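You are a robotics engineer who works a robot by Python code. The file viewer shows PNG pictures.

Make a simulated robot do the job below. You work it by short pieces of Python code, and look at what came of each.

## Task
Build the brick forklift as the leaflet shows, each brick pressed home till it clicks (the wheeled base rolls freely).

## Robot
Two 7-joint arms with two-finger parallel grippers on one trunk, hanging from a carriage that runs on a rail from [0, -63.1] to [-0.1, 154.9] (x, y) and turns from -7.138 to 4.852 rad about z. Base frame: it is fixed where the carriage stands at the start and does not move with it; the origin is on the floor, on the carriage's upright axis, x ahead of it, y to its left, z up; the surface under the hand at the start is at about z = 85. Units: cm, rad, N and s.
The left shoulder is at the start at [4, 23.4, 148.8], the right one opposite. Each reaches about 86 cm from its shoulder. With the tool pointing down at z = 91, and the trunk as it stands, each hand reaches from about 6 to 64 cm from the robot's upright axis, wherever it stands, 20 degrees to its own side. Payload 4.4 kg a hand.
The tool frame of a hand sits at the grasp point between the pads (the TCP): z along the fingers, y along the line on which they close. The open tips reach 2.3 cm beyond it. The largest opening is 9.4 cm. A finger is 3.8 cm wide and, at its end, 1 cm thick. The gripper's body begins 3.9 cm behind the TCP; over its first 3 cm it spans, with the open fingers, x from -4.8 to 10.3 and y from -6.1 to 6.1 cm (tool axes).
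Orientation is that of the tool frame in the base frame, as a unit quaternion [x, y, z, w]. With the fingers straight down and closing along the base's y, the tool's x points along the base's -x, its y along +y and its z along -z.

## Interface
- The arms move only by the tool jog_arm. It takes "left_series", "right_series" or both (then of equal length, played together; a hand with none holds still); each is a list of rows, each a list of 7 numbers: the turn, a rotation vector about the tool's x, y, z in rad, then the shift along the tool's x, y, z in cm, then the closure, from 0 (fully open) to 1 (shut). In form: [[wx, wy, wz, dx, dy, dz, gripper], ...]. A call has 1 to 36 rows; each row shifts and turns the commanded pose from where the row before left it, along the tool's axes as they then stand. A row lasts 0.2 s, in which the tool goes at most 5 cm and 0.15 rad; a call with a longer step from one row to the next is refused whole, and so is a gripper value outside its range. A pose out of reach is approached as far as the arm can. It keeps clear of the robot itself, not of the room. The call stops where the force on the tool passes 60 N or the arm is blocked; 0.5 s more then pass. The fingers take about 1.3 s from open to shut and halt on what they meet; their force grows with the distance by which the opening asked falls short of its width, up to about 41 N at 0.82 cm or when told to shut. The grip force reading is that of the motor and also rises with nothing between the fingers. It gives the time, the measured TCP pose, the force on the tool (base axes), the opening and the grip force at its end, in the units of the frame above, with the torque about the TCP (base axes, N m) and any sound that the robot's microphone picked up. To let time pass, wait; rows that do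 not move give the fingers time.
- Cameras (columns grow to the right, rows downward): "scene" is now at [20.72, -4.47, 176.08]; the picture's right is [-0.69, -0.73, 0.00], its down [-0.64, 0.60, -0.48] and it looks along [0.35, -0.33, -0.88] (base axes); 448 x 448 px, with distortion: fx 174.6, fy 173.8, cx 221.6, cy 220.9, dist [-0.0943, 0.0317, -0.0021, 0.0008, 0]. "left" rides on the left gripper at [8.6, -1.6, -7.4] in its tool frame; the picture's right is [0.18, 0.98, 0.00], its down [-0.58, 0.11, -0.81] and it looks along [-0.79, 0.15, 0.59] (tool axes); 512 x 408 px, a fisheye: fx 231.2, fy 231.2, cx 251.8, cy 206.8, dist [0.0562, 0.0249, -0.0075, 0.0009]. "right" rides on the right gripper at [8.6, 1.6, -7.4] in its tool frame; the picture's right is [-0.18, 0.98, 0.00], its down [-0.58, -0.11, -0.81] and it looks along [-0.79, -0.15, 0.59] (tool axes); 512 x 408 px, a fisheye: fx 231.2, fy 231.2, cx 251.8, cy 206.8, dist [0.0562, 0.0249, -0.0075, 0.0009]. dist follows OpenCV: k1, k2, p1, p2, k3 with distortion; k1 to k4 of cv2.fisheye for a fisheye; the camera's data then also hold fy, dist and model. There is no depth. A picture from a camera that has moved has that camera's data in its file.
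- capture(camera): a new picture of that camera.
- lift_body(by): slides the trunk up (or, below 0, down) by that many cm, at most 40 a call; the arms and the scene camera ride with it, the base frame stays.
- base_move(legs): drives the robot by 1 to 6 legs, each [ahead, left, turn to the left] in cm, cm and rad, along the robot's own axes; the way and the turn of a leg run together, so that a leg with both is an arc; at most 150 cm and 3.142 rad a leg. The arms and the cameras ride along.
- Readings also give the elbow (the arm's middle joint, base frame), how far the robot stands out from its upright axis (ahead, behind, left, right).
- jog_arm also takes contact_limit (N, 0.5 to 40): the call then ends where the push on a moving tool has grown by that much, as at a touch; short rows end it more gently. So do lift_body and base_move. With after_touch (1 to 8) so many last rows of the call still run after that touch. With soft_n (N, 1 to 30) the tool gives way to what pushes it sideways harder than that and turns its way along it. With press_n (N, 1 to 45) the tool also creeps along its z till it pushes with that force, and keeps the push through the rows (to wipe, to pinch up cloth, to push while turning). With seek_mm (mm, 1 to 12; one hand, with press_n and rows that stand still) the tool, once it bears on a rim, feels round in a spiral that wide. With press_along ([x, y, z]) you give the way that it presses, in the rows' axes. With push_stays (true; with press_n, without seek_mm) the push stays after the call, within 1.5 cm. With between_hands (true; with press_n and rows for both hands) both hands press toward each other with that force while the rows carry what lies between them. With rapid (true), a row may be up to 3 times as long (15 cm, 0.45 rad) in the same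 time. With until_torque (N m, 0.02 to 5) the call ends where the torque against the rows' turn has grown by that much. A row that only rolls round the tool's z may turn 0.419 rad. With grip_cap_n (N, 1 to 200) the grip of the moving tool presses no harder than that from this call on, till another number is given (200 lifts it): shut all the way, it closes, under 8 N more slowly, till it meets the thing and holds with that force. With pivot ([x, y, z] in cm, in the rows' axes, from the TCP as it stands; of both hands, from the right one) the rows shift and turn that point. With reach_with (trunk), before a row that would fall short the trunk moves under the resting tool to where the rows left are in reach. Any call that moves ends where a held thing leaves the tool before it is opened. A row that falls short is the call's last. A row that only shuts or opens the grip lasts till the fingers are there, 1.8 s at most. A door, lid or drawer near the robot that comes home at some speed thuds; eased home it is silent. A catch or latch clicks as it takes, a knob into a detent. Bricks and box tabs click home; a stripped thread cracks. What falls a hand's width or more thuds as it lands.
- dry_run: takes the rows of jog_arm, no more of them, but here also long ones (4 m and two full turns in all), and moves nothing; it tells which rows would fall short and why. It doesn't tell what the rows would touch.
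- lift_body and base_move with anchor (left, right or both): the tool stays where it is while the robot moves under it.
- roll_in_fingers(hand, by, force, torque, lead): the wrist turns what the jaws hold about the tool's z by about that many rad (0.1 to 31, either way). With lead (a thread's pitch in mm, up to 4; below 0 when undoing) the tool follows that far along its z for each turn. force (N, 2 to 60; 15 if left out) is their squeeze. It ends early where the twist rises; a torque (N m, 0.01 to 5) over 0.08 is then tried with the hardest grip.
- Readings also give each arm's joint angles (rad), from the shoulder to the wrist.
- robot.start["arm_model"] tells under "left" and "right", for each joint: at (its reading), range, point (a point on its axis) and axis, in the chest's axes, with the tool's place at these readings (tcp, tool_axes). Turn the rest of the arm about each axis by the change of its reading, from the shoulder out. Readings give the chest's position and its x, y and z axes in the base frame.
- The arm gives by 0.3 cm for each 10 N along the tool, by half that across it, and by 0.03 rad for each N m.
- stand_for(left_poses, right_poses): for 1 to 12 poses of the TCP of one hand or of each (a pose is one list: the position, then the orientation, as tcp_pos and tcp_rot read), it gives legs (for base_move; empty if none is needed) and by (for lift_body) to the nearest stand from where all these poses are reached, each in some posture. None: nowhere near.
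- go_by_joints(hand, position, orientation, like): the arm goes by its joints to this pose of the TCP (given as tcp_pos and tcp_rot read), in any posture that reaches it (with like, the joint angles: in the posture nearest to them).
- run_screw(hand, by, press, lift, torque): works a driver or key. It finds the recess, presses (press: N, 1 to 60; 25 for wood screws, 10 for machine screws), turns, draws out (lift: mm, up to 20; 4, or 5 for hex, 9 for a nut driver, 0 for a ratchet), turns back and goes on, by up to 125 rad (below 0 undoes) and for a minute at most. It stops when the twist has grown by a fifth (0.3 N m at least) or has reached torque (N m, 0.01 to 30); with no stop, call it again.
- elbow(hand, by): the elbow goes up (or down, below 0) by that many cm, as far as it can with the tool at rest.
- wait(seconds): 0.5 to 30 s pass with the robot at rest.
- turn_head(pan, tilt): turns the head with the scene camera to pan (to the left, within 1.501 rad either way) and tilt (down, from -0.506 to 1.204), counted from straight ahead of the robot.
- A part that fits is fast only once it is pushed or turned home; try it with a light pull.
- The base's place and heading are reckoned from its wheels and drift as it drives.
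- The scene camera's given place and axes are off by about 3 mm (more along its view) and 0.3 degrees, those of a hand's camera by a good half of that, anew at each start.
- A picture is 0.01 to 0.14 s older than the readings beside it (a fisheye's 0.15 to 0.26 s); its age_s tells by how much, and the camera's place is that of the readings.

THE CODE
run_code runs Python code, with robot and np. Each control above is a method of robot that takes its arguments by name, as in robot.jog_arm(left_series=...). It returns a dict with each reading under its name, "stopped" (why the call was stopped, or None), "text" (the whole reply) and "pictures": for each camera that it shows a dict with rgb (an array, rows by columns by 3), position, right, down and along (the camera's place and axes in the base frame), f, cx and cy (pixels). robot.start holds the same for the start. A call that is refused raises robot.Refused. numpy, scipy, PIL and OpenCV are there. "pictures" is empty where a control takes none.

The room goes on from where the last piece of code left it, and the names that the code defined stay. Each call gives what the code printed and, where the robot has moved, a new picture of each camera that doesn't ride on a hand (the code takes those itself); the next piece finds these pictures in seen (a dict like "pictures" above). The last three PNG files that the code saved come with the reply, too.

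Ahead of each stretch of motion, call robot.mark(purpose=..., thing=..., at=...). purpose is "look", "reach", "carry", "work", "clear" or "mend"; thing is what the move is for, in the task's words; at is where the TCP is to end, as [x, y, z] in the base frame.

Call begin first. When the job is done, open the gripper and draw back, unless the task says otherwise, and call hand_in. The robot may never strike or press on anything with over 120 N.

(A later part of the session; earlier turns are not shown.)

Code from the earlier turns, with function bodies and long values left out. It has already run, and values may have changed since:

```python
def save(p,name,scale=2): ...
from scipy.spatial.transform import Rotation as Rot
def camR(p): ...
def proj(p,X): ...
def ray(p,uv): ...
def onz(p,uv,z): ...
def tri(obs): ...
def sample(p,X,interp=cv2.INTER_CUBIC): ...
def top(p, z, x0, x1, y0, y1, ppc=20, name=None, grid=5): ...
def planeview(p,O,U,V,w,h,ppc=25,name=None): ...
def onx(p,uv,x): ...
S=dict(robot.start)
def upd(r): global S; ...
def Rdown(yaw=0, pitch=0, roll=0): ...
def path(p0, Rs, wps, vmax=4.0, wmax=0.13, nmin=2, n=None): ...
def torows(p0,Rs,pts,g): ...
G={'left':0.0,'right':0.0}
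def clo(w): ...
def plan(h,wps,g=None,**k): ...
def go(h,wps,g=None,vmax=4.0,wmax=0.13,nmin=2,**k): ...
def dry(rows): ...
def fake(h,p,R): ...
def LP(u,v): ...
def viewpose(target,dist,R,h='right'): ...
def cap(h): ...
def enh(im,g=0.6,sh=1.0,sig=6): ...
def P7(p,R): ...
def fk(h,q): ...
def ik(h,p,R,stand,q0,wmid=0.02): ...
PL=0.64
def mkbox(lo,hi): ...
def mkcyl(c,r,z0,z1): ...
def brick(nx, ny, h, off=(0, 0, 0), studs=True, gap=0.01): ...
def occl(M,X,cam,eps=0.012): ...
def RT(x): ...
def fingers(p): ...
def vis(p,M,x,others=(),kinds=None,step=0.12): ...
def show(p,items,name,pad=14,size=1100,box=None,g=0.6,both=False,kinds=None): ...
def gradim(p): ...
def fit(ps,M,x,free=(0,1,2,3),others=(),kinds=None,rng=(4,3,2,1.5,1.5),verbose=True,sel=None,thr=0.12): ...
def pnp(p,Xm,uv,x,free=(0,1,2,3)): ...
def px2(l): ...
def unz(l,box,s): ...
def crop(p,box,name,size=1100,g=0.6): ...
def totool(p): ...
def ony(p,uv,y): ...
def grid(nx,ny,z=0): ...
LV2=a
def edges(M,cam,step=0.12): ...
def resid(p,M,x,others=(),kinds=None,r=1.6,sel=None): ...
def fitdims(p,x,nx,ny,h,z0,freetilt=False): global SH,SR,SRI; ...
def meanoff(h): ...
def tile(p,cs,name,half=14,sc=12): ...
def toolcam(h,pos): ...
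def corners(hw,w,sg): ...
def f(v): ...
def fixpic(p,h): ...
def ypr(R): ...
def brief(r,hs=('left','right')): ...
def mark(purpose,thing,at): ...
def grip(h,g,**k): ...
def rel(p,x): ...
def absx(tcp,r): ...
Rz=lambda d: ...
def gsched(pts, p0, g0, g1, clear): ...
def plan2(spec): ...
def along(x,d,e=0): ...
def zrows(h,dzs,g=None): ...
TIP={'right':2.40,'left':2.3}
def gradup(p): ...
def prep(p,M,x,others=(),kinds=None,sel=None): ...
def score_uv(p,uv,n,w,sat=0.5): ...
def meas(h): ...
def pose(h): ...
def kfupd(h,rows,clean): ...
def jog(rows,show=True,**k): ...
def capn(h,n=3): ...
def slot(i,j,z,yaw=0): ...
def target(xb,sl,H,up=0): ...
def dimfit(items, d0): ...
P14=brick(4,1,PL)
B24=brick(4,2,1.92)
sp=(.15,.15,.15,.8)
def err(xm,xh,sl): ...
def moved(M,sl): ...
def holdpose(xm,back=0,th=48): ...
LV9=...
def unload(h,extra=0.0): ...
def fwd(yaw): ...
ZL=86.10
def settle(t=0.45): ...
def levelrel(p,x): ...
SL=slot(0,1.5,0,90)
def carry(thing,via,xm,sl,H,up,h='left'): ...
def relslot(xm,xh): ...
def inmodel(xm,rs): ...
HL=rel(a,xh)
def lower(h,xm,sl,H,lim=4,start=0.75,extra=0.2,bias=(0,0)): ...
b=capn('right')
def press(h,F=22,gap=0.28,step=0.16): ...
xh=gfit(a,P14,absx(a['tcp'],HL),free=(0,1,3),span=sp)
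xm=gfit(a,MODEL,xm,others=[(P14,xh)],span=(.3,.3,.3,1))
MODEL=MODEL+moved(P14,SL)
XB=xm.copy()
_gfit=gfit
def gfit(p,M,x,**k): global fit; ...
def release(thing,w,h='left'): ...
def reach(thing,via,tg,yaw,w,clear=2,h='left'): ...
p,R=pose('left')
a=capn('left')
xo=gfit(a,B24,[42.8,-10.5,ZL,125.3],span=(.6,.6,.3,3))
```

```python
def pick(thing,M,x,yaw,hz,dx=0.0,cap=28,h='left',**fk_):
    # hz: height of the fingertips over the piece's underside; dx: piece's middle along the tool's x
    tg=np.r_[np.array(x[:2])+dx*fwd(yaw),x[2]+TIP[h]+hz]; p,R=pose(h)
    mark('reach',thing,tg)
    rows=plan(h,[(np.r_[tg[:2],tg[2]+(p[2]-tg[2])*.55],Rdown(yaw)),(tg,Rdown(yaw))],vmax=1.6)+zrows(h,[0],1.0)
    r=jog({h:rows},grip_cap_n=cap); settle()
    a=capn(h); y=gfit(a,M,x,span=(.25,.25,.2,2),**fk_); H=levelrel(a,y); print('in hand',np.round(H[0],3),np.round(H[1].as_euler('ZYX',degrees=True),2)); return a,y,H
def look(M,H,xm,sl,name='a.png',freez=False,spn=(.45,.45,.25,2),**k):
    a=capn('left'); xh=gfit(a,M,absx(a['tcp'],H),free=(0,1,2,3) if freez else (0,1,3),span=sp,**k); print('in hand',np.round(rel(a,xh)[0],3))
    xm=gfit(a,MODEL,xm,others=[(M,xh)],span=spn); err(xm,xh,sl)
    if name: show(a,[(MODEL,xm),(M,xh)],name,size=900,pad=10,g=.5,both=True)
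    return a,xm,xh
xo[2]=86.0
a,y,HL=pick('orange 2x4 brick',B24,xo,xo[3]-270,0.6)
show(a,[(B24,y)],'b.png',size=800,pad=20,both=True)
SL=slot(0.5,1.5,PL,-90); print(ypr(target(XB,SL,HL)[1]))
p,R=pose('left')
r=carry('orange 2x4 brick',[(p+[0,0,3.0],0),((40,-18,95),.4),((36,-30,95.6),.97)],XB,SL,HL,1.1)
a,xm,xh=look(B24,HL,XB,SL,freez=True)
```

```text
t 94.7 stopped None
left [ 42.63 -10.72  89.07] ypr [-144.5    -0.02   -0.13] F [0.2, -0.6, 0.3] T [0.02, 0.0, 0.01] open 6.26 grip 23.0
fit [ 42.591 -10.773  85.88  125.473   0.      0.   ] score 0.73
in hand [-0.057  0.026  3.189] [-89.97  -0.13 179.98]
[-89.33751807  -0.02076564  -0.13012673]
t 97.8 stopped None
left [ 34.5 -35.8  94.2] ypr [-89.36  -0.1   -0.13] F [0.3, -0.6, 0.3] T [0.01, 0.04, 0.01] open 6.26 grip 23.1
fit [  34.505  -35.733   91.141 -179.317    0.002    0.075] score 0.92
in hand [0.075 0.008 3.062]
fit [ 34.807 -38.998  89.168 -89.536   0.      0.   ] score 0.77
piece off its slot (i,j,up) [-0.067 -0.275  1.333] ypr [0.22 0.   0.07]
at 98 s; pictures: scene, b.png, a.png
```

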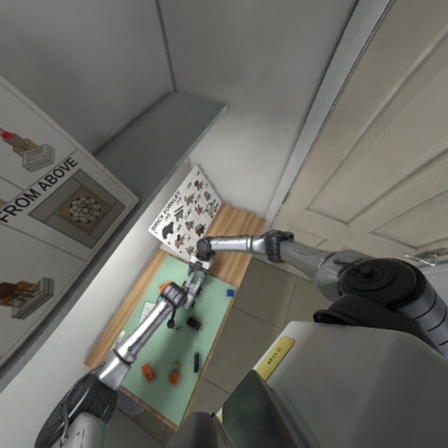

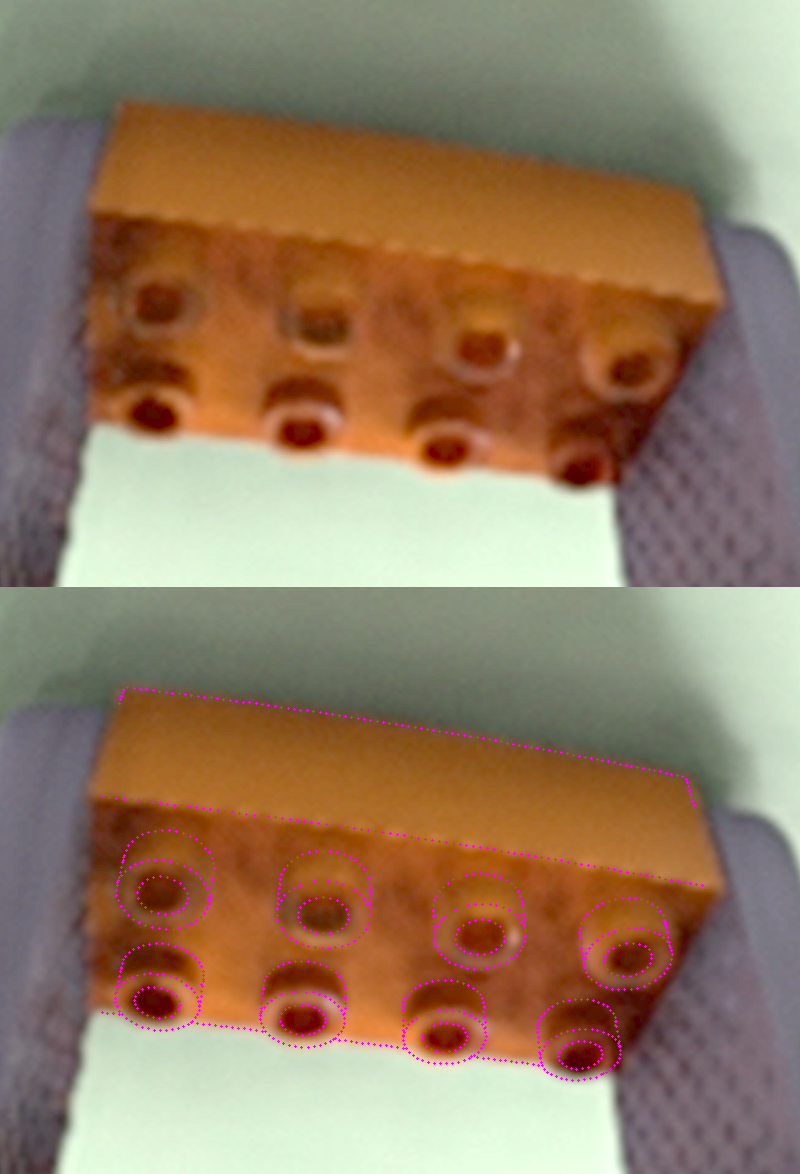

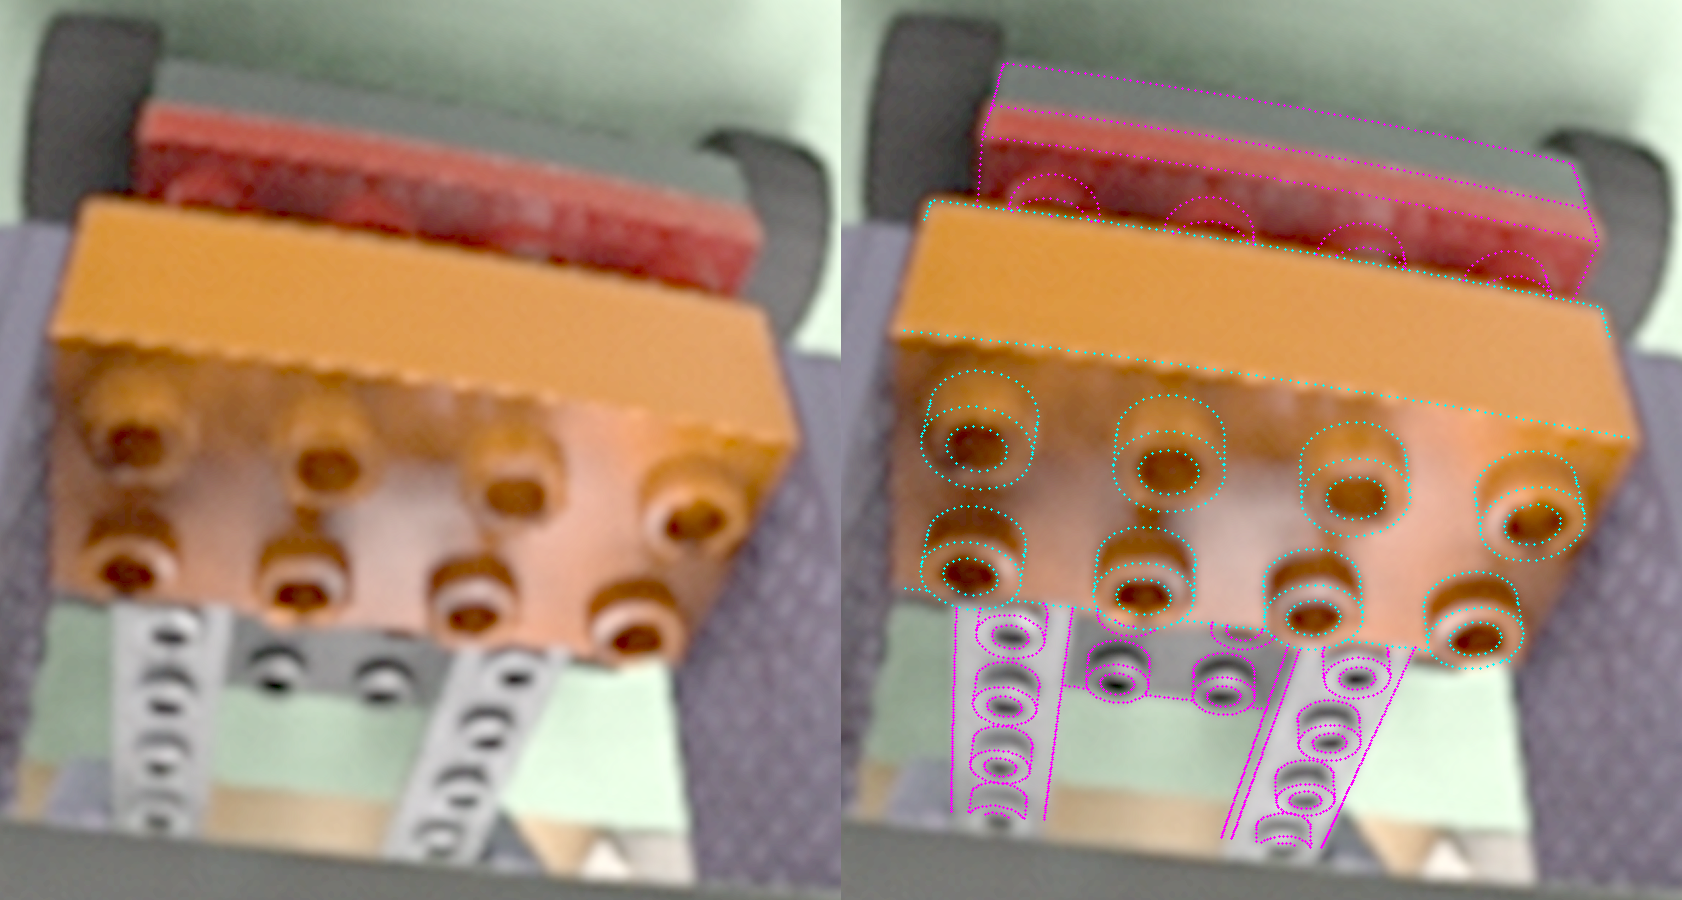

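```python
HL=rel(a,xh)
mark('work','orange 2x4 brick',target(xm,SL,HL,0)[0])
r=lower('left',xm,SL,HL,start=0.75)
a,xm,xh=look(B24,HL,xm,SL,spn=(.3,.3,.2,1))
```

```text
t 99.9 stopped stopped in row 7 (left hand): the force on the tool changed by as much as was asked; the commanded pose now lies on the row's line, as far along as the tool got
left [ 34.92 -35.94  93.31] ypr [-89.53  -0.13  -0.08] F [-0.6, -0.8, 0.8] T [-0.02, 0.0, 0.06] open 6.26 grip 21.8
  >> stopped in row 7 (left hand) the force on the tool changed by as much as was asked; the commanded pose now lies on the row's line, as far along as the tool got
fit [  34.921  -35.87    90.246 -179.483    0.047    0.107] score 0.90
in hand [0.074 0.009 3.062]
fit [ 34.858 -39.129  89.18  -89.568   0.      0.   ] score 0.92
piece off its slot (i,j,up) [-0.058  0.088  0.426] ypr [0.08 0.05 0.11]
at 100 s; pictures: scene, a.png
```

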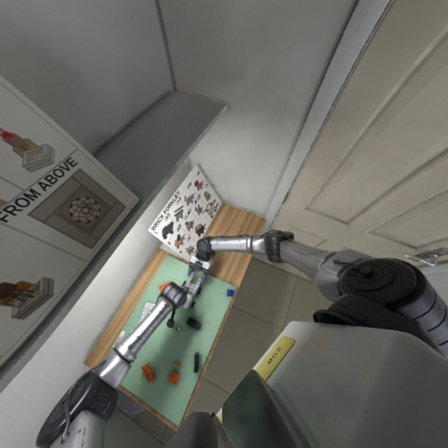

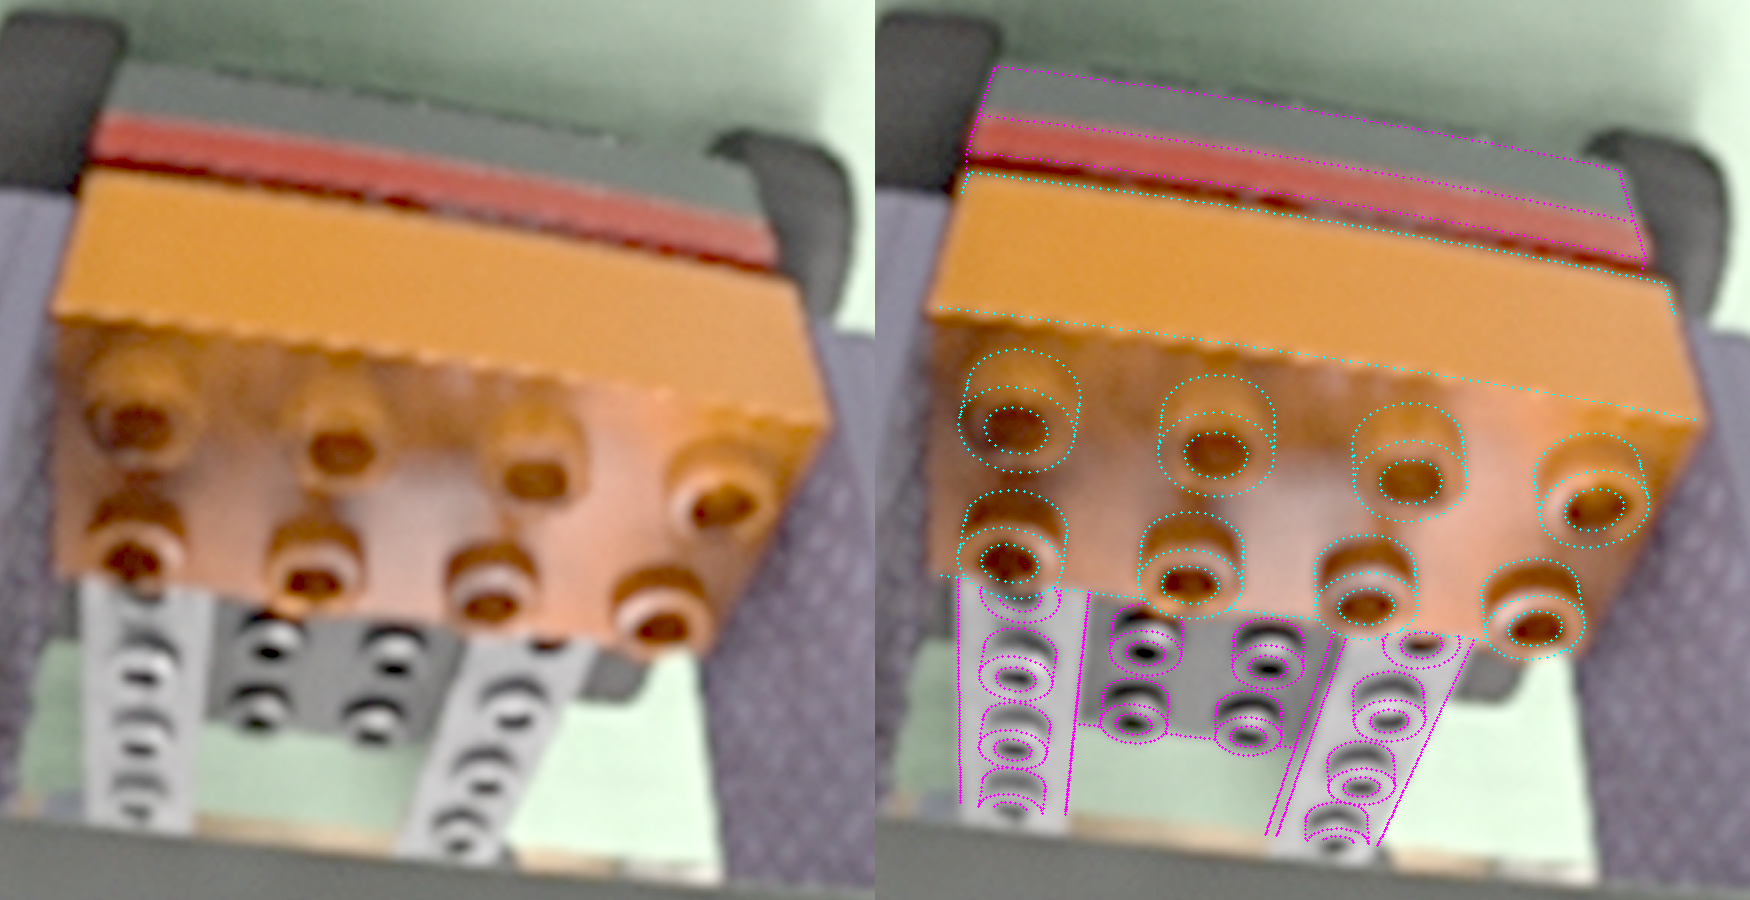

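```python
def seat(xm,xh,sl,F=22,k=(0.7,1.0),h='left',step=0.16):
    d,e=err(xm,xh,sl); t,R=RT(xm); p,Rt=pose(h)
    c=Rt.inv().apply(R.apply([-d[0]*k[0],-d[1]*k[1],0]))
    D=float(np.clip(d[2],0.25,0.45))+F*0.031; n=int(np.ceil(D/step))
    rows=([[0,0,0,float(c[0]),float(c[1]),0,G[h]]] if np.hypot(c[0],c[1])>0.04 else [])+zrows(h,[D/n]*n)
    r=jog({h:rows},contact_limit=min(F+8,40)); print('right F',S['right_wrist_force'],S['right_opening']); settle(); return r
r=seat(xm,xh,SL,22)
a,xm,xh=look(B24,HL,xm,SL,spn=(.3,.3,.2,1))
```

```text
piece off its slot (i,j,up) [-0.058  0.088  0.426] ypr [0.08 0.05 0.11]
t 101.8 stopped None
left [ 34.77 -36.12  92.98] ypr [-89.49  -0.25  -0.13] F [-0.2, 1.4, 15.6] T [0.11, 0.07, 0.03] open 6.26 grip 22.0
  >> heard click
right F [0.5, -1.4, -0.8] 6.27
fit [  34.768  -36.053   89.916 -179.435   -0.004    0.232] score 0.83
in hand [0.077 0.009 3.062]
fit [ 34.785 -39.221  89.324 -89.515   0.      0.   ] score 0.92
piece off its slot (i,j,up) [ 0.032  0.01  -0.048] ypr [ 0.08 -0.    0.23]
at 102 s; pictures: scene, a.png
```

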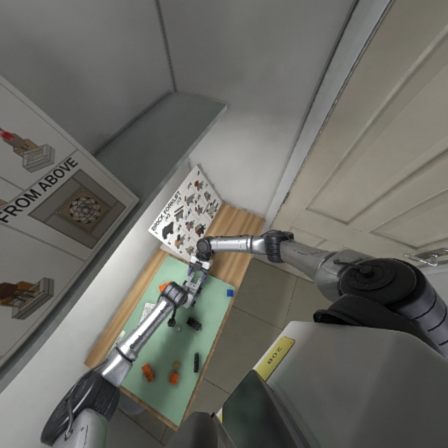

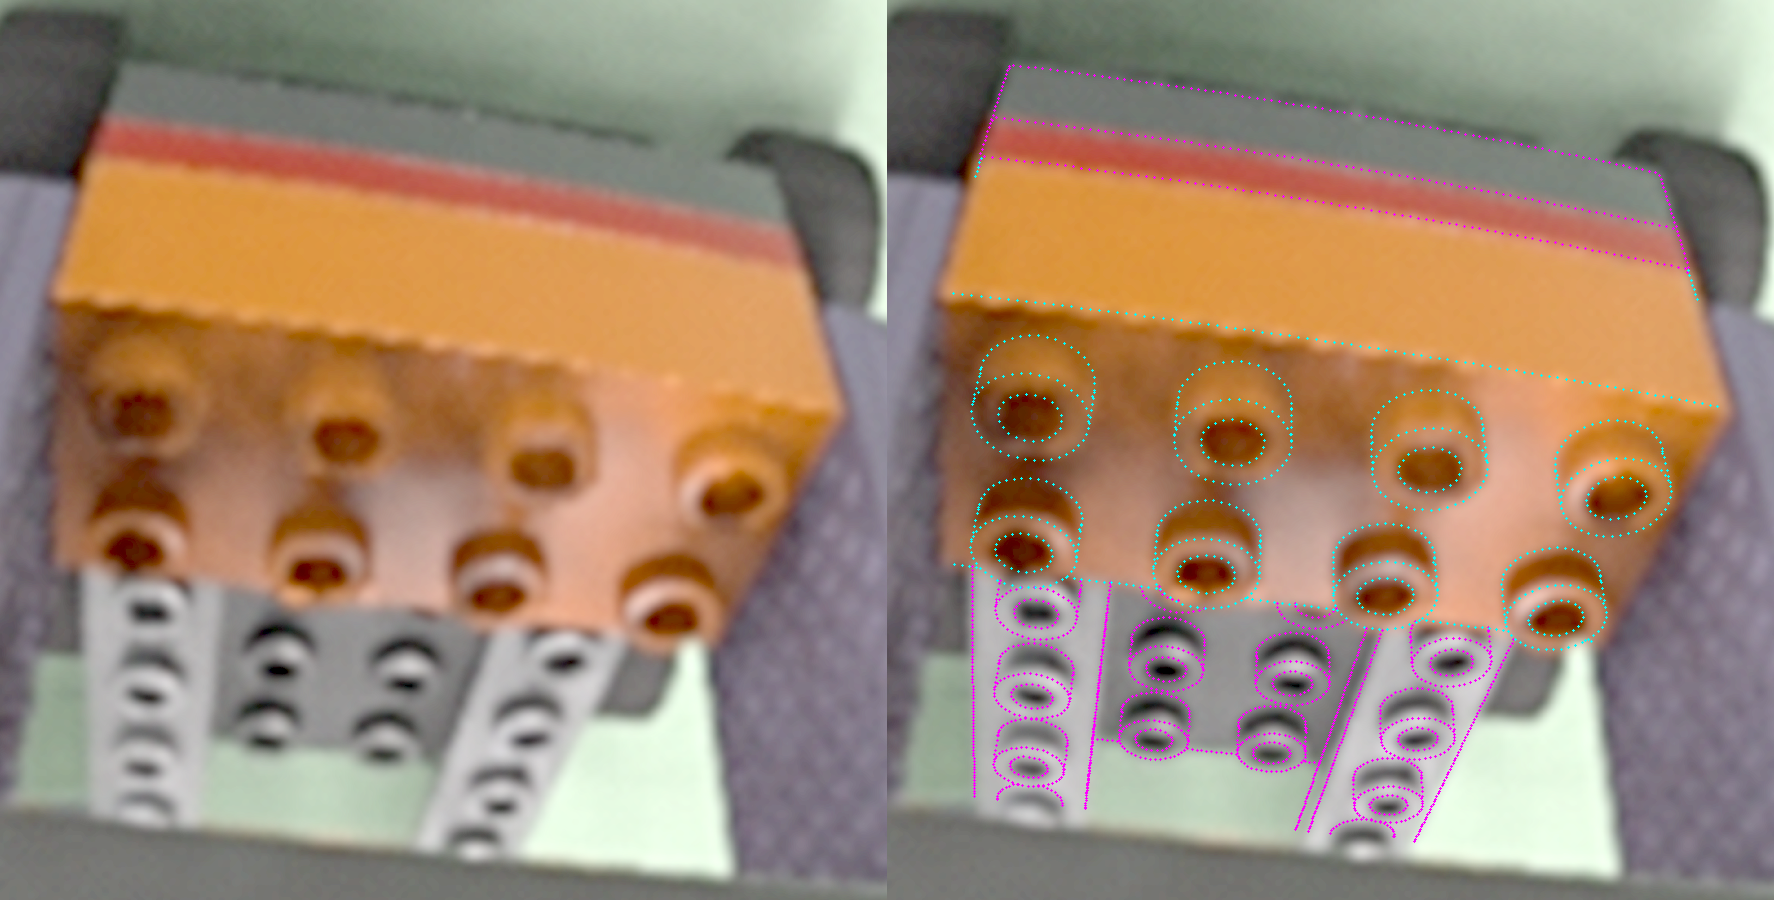

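```python
MODEL=MODEL+moved(B24,SL); XB=xm.copy(); XB[2]=89.22
xo=gfit(LV9,B24,[47.2,-37.0,86.05,46],span=(.9,.9,.2,4),free=(0,1,3))
release('orange 2x4 brick',7.4)
p,R=pose('left'); yaw=xo[3]-90
r=reach('orange 2x4 brick',[(p+[0,0,2.6],0),((43.5,-36.5,95.8),.75)],np.r_[xo[:2]+.45*fwd(yaw),93.0],yaw,7.4)
a=capn('left'); save(a,'b.png')
xo=gfit(a,B24,xo,span=(.6,.6,.3,3)); print(rel(a,xo)[0])
show(a,[(B24,xo)],'a.png',size=800,pad=20,both=True);
```

```text
fit [ 46.832 -36.947  86.05   49.249   0.      0.   ] score 1.19
t 102.8 stopped None
left [ 34.8  -35.86  92.66] ypr [-89.56  -0.13  -0.12] F [-0.4, -0.7, -0.1] T [0.03, 0.01, -0.02] open 7.37 grip 0.0
t 105.2 stopped None
left [ 47.14 -37.32  92.99] ypr [-40.59   0.24   0.12] F [0.5, -0.2, 0.1] T [0.0, 0.05, 0.01] open 7.37 grip 0.1
fit [ 46.92  -37.012  85.831  49.468   0.      0.   ] score 0.80
[0.33914923 0.0761956  7.15939482]
at 105 s; pictures: scene, b.png, a.png
```

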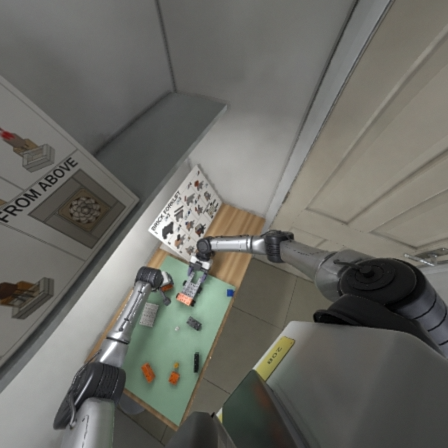

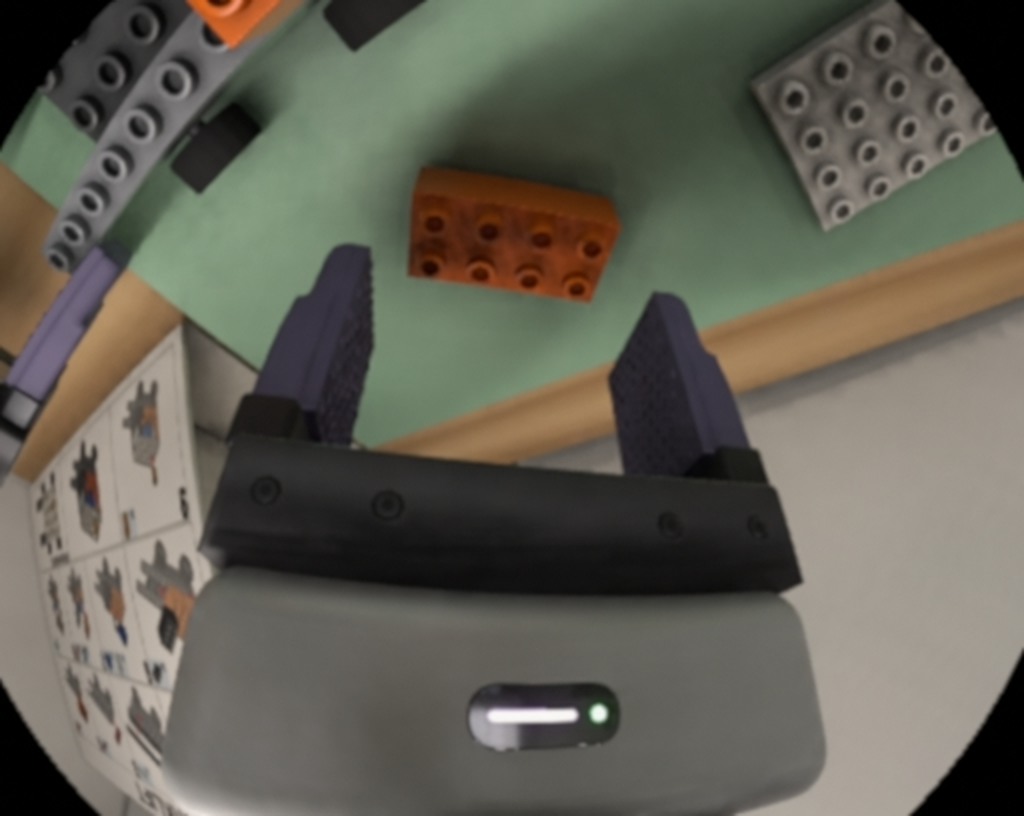

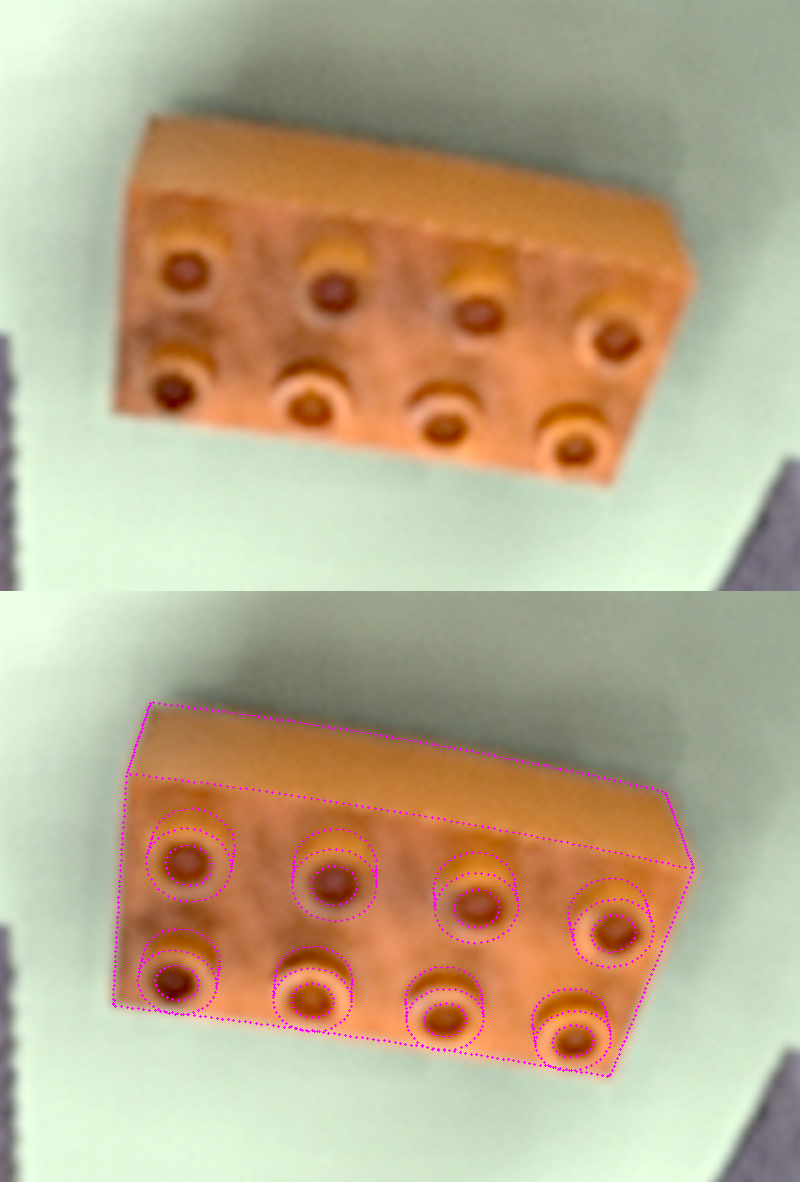

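```python
ZL=86.03
xo=gfit(a,B24,np.r_[xo[:2],ZL,xo[3:]],free=(0,1,3),span=(.3,.3,.3,1))
a,y,HL=pick('orange 2x4 brick',B24,xo,xo[3]-90,0.6,dx=0.5,free=(0,1,3))
SL=slot(2.5,1.5,PL,90); print(ypr(target(XB,SL,HL)[1]))
def biased(sl,di,dj=0): return (sl[0]+[di,dj,0],sl[1])
p,R=pose('left'); pt=target(XB,biased(SL,.4),HL,1.1)[0]
r=carry('orange 2x4 brick',[(p+[0,0,3.5],0),((43.5,-38.8,96.2),.55),(pt+[0.8,0,2.0],1)],XB,biased(SL,.4),HL,1.1)
a,xm,xh=look(B24,HL,XB,SL,freez=True)
```

```text
fit [ 46.804 -36.949  86.03   49.366   0.      0.   ] score 0.78
t 107.8 stopped None
left [ 47.13 -37.22  89.1 ] ypr [-40.62  -0.03  -0.02] F [0.2, 0.3, -1.2] T [-0.01, -0.02, 0.02] open 6.23 grip 26.5
fit [ 46.839 -36.967  86.03   49.231   0.      0.   ] score 0.71
in hand [0.385 0.004 3.072] [  90.15    0.02 -179.97]
[-89.367801    -0.0280422   -0.01720661]
t 110.5 stopped None
left [ 34.85 -40.03  93.88] ypr [-89.53  -0.1    0.03] F [0.0, -0.7, 0.3] T [-0.02, -0.03, -0.02] open 6.23 grip 26.2
fit [ 34.859 -39.645  90.776   0.411  -0.046  -0.072] score 0.76
in hand [0.39  0.01  3.108]
fit [ 34.83  -39.214  89.138 -89.665   0.      0.   ] score 0.85
piece off its slot (i,j,up) [0.432 0.027 0.999] ypr [ 0.08 -0.05 -0.07]
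at 111 s; pictures: scene, a.png
```

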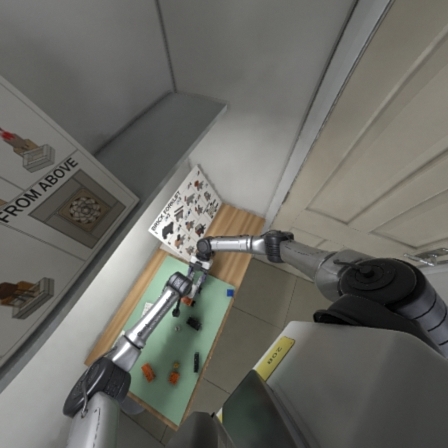

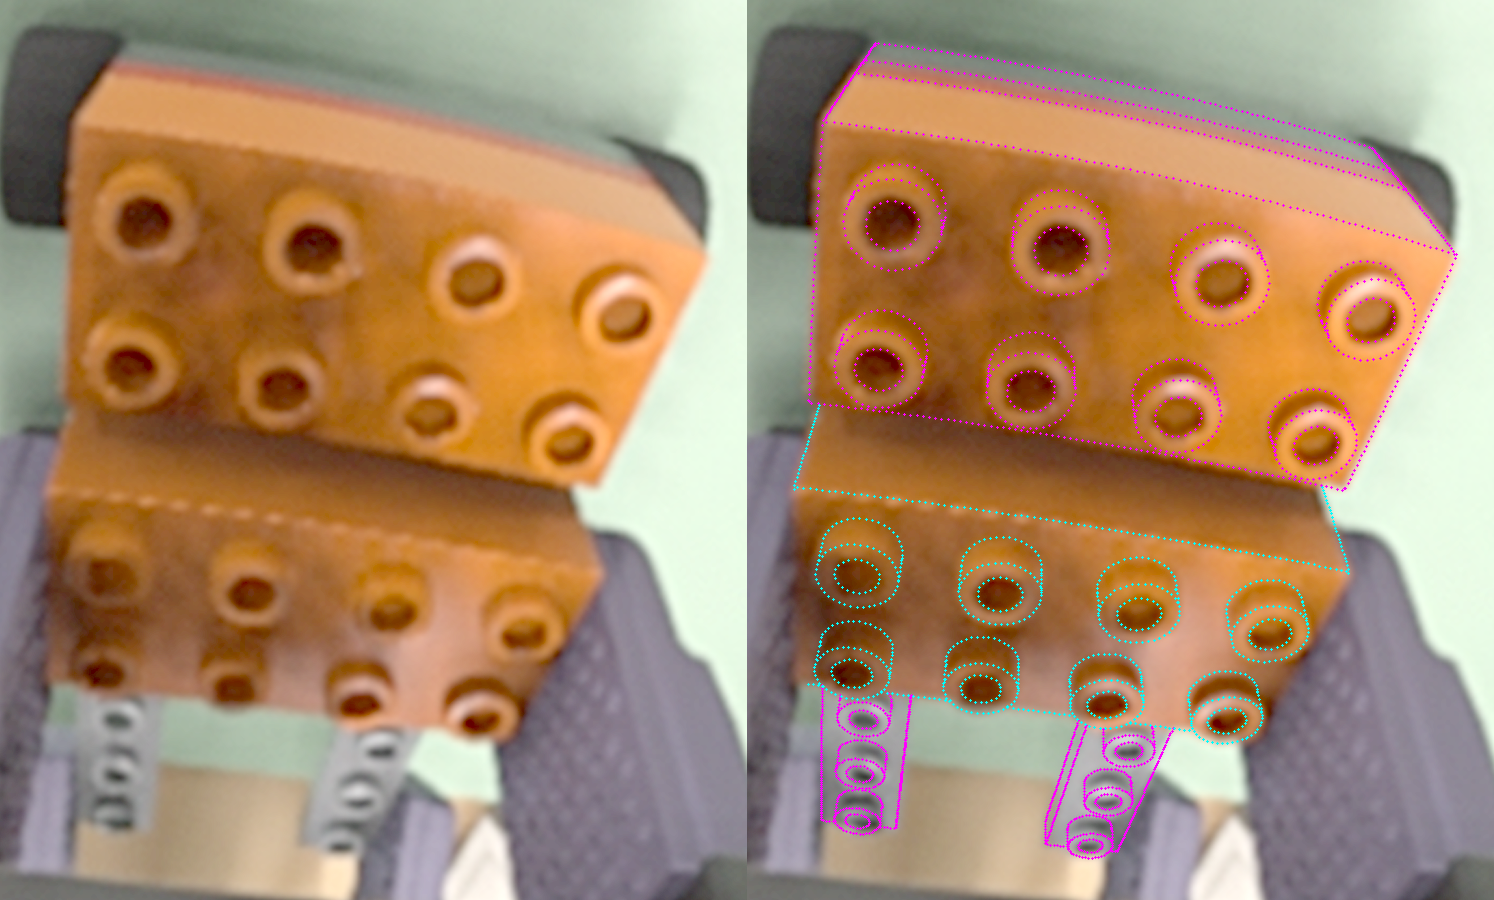

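```python
HL=rel(a,xh)
mark('work','orange 2x4 brick',target(xm,SL,HL,0)[0])
r=lower('left',xm,SL,HL,start=0.7,bias=(0.03,0))
a,xm,xh=look(B24,HL,xm,SL,spn=(.3,.3,.2,1))
```

```text
t 113.3 stopped stopped in row 10 (left hand): the force on the tool changed by as much as was asked; the commanded pose now lies on the row's line, as far along as the tool got
left [ 34.79 -39.61  93.29] ypr [-89.61  -0.09   0.07] F [0.2, 0.7, 0.5] T [-0.02, 0.03, -0.02] open 6.23 grip 26.1
  >> stopped in row 10 (left hand) the force on the tool changed by as much as was asked; the commanded pose now lies on the row's line, as far along as the tool got
fit [ 34.797 -39.23   90.186   0.271  -0.085  -0.061] score 0.81
in hand [0.388 0.011 3.108]
fit [ 34.79  -39.218  89.264 -89.567   0.      0.   ] score 0.85
piece off its slot (i,j,up) [0.012 0.007 0.282] ypr [-0.16 -0.09 -0.06]
at 113 s; pictures: scene, a.png
```

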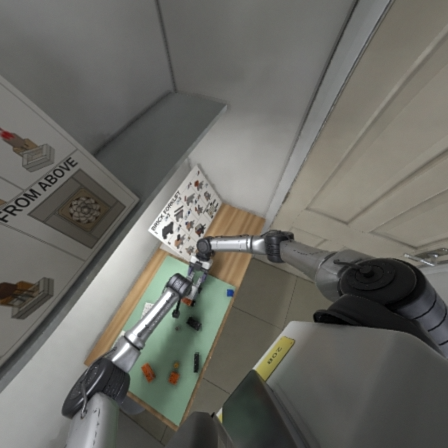

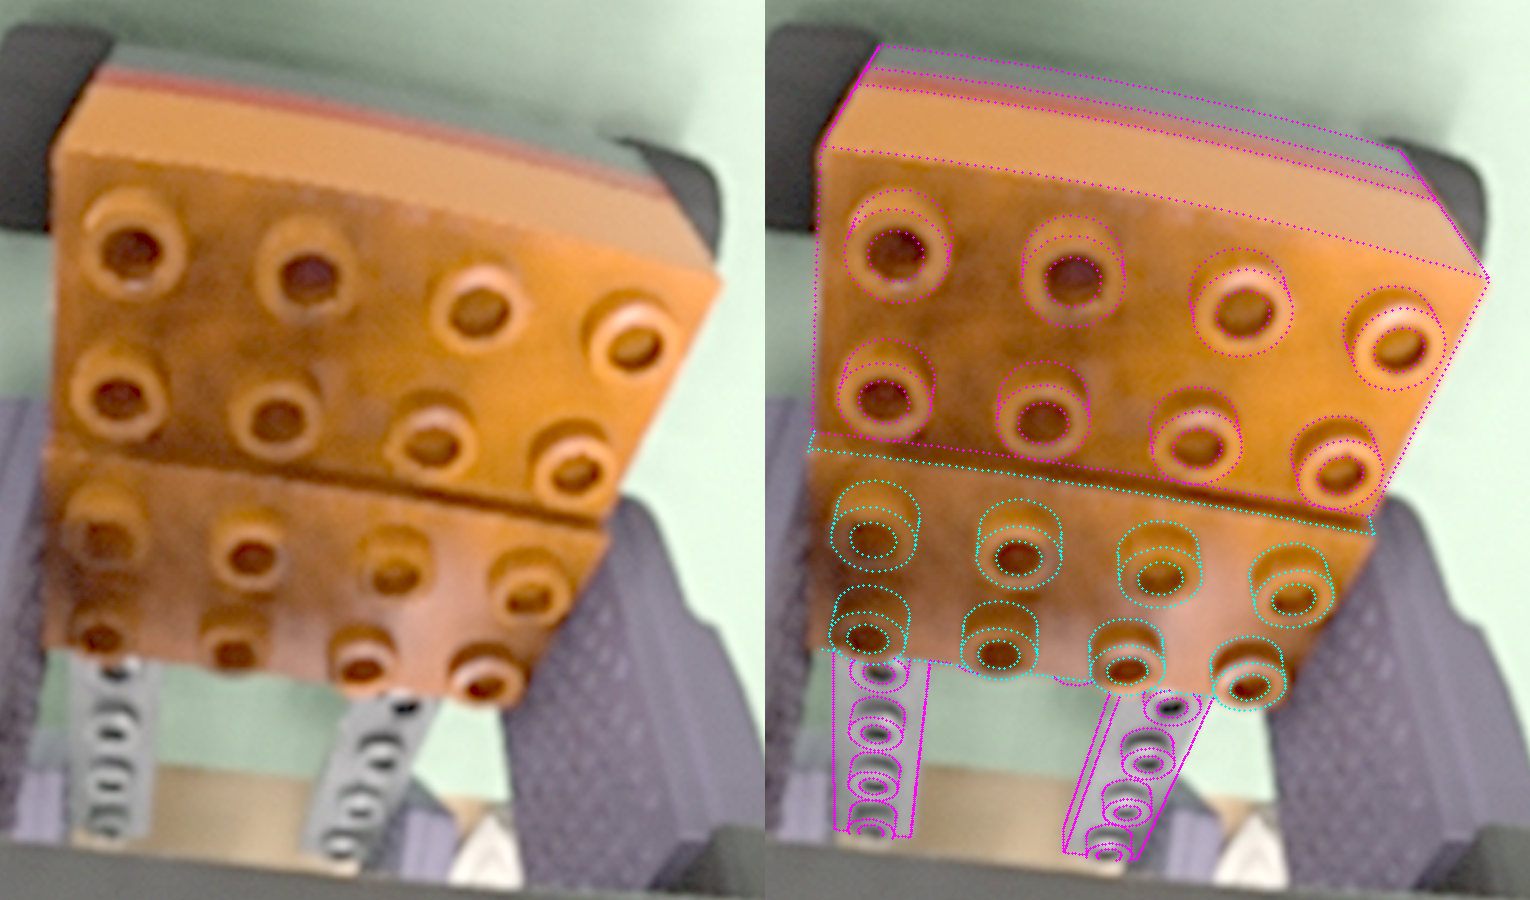

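```python
r=seat(xm,xh,SL,22)
a,xm,xh=look(B24,HL,xm,SL,spn=(.3,.3,.2,1),name='c.png')
if 'click' in str(r.get('heard')):
    MODEL=MODEL+moved(B24,SL); XB=xm.copy(); XB[2]=89.2
    xk=gfit(LV2,B24,[26.56,-28.6,ZL,-6],span=(.6,.6,.2,3),free=(0,1,3))
    release('orange 2x4 brick',7.4)
    p,R=pose('left'); yaw=xk[3]-90
    r=reach('black 2x4 brick',[(p+[0,0,2.7],0),((28.5,-31,95.9),.8)],np.r_[xk[:2]+.45*fwd(yaw),93.0],yaw,7.4)
    a=capn('left'); save(a,'b.png')
    xk=gfit(a,B24,xk,free=(0,1,3),span=(.6,.6,.3,3)); print(rel(a,xk)[0])
    show(a,[(B24,xk)],'a.png',size=800,pad=20,both=True,g=.45);
```

```text
piece off its slot (i,j,up) [0.012 0.007 0.282] ypr [-0.16 -0.09 -0.06]
t 114.9 stopped None
left [ 34.79 -39.74  92.99] ypr [-89.59  -0.25  -0.02] F [-2.1, 2.2, 15.6] T [0.1, 0.14, 0.01] open 6.23 grip 25.9
  >> heard click
right F [-0.6, -2.8, -1.3] 6.26
fit [ 34.798 -39.344  89.876   0.35    0.     -0.217] score 0.73
in hand [0.406 0.014 3.108]
fit [ 34.789 -39.358  89.233 -89.661   0.      0.   ] score 0.81
piece off its slot (i,j,up) [-0.014  0.008  0.003] ypr [ 0.01  0.   -0.22]
fit [ 26.553 -28.586  86.03   -5.972   0.      0.   ] score 0.82
t 115.8 stopped None
left [ 34.66 -39.71  92.87] ypr [-89.64  -0.19  -0.  ] F [-0.2, -0.3, -1.2] T [0.04, -0.02, 0.0] open 7.36 grip 0.0
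t 117.5 stopped None
left [ 26.53 -28.88  92.99] ypr [-96.02   0.23   0.05] F [0.4, -0.1, 0.3] T [-0.01, -0.01, 0.04] open 7.36 grip 0.1
fit [ 26.475 -28.556  86.03   -5.999   0.      0.   ] score 1.05
[ 0.28796401 -0.09536643  6.9574857 ]
at 118 s; pictures: scene, c.png, b.png, a.png
```

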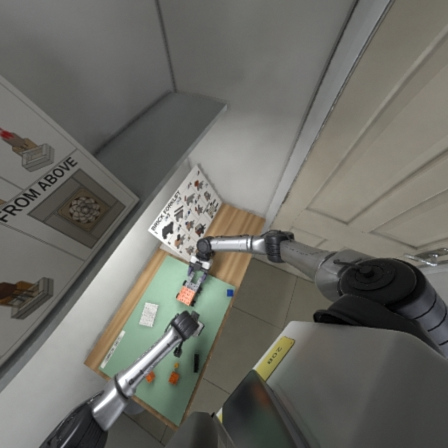

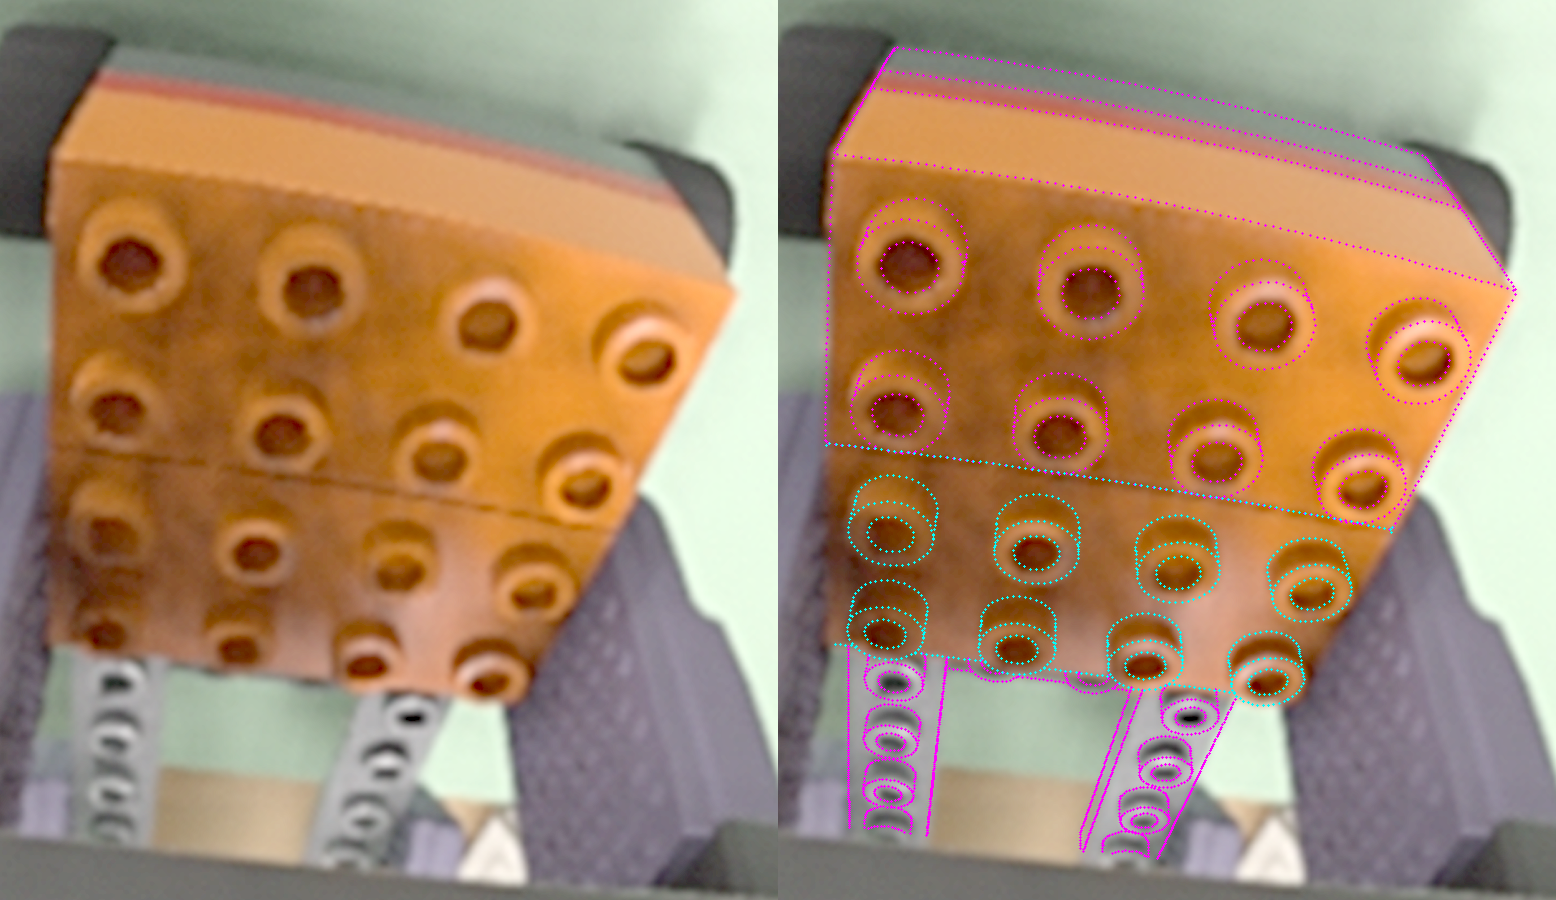

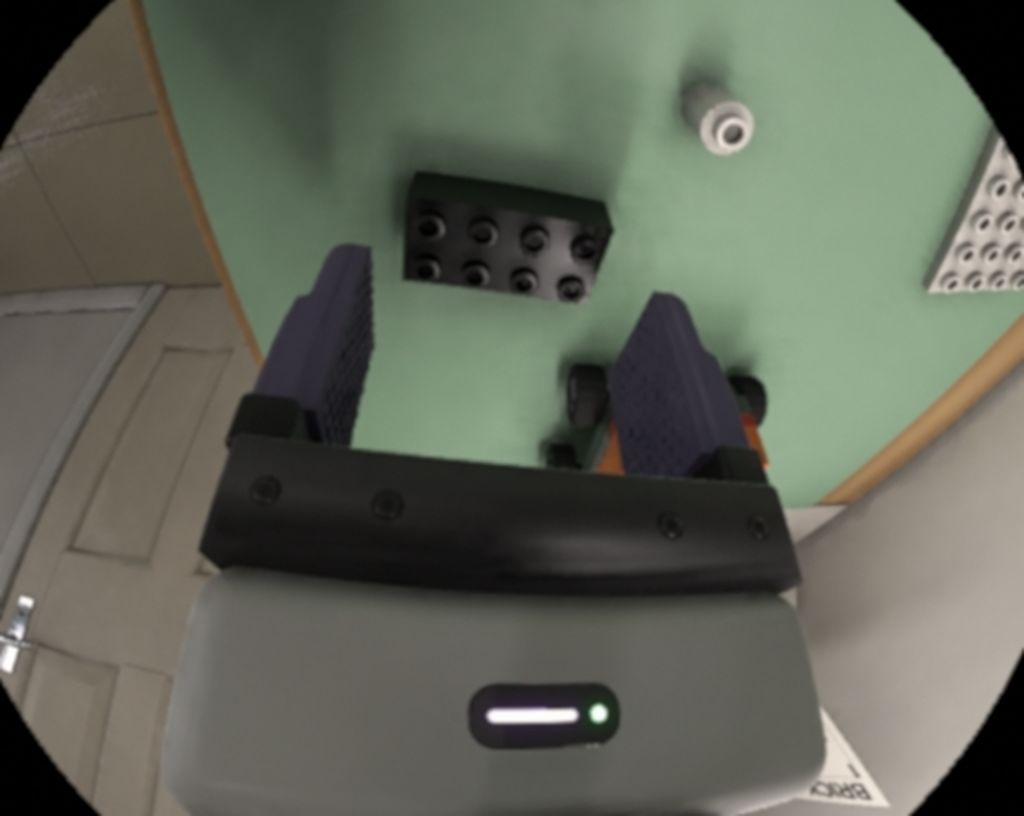

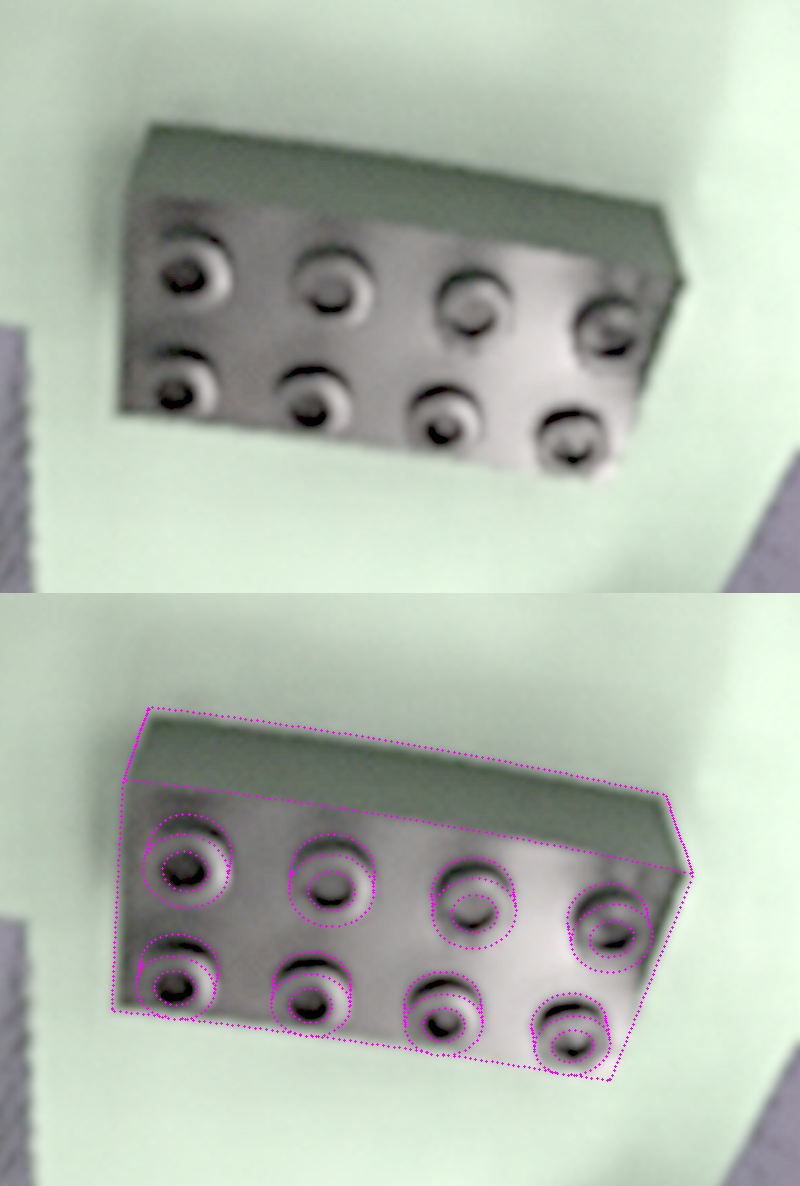

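```python
a,y,HL=pick('black 2x4 brick',B24,xk,xk[3]-90,0.85,dx=0.42,free=(0,1,3))
SL=slot(4.5,1.5,PL,90); print(ypr(target(XB,SL,HL)[1]))
p,R=pose('left'); pt,Rt=target(XB,biased(SL,.3),HL,1.1); print(pt)
dry({'left':plan('left',[(p+[0,0,4.5],R),((31,-35,97),Rt),(pt+[0,0,2],Rt),(pt,Rt),(pt+[0,.3,-1.9],Rt)])})
for dy in (0.5,1.0,1.5,2.0):
    print(dy); dry({'left':plan('left',[(p+[0,0,4.5],R),((31,-35,97),Rt),(pt+[0,0,2],Rt),(pt,Rt),(pt+[0,.3-dy,-1.1],Rt)])})
```

```text
t 120.2 stopped None
left [ 26.45 -28.98  89.24] ypr [-96.04   0.15   0.02] F [-0.5, -0.6, 0.1] T [-0.03, 0.0, -0.03] open 6.26 grip 22.2
fit [ 26.506 -28.561  86.03   -6.056   0.      0.   ] score 0.93
in hand [0.411 0.014 3.215] [ 90.02  -0.02 179.85]
[-89.64142497   0.14813832   0.02042846]
[ 34.79741999 -43.27765414  94.15424804]
every row is in reach
0.5
every row is in reach
1.0
every row is in reach
1.5
every row is in reach
2.0
every row is in reach
at 120 s; pictures: scene
```

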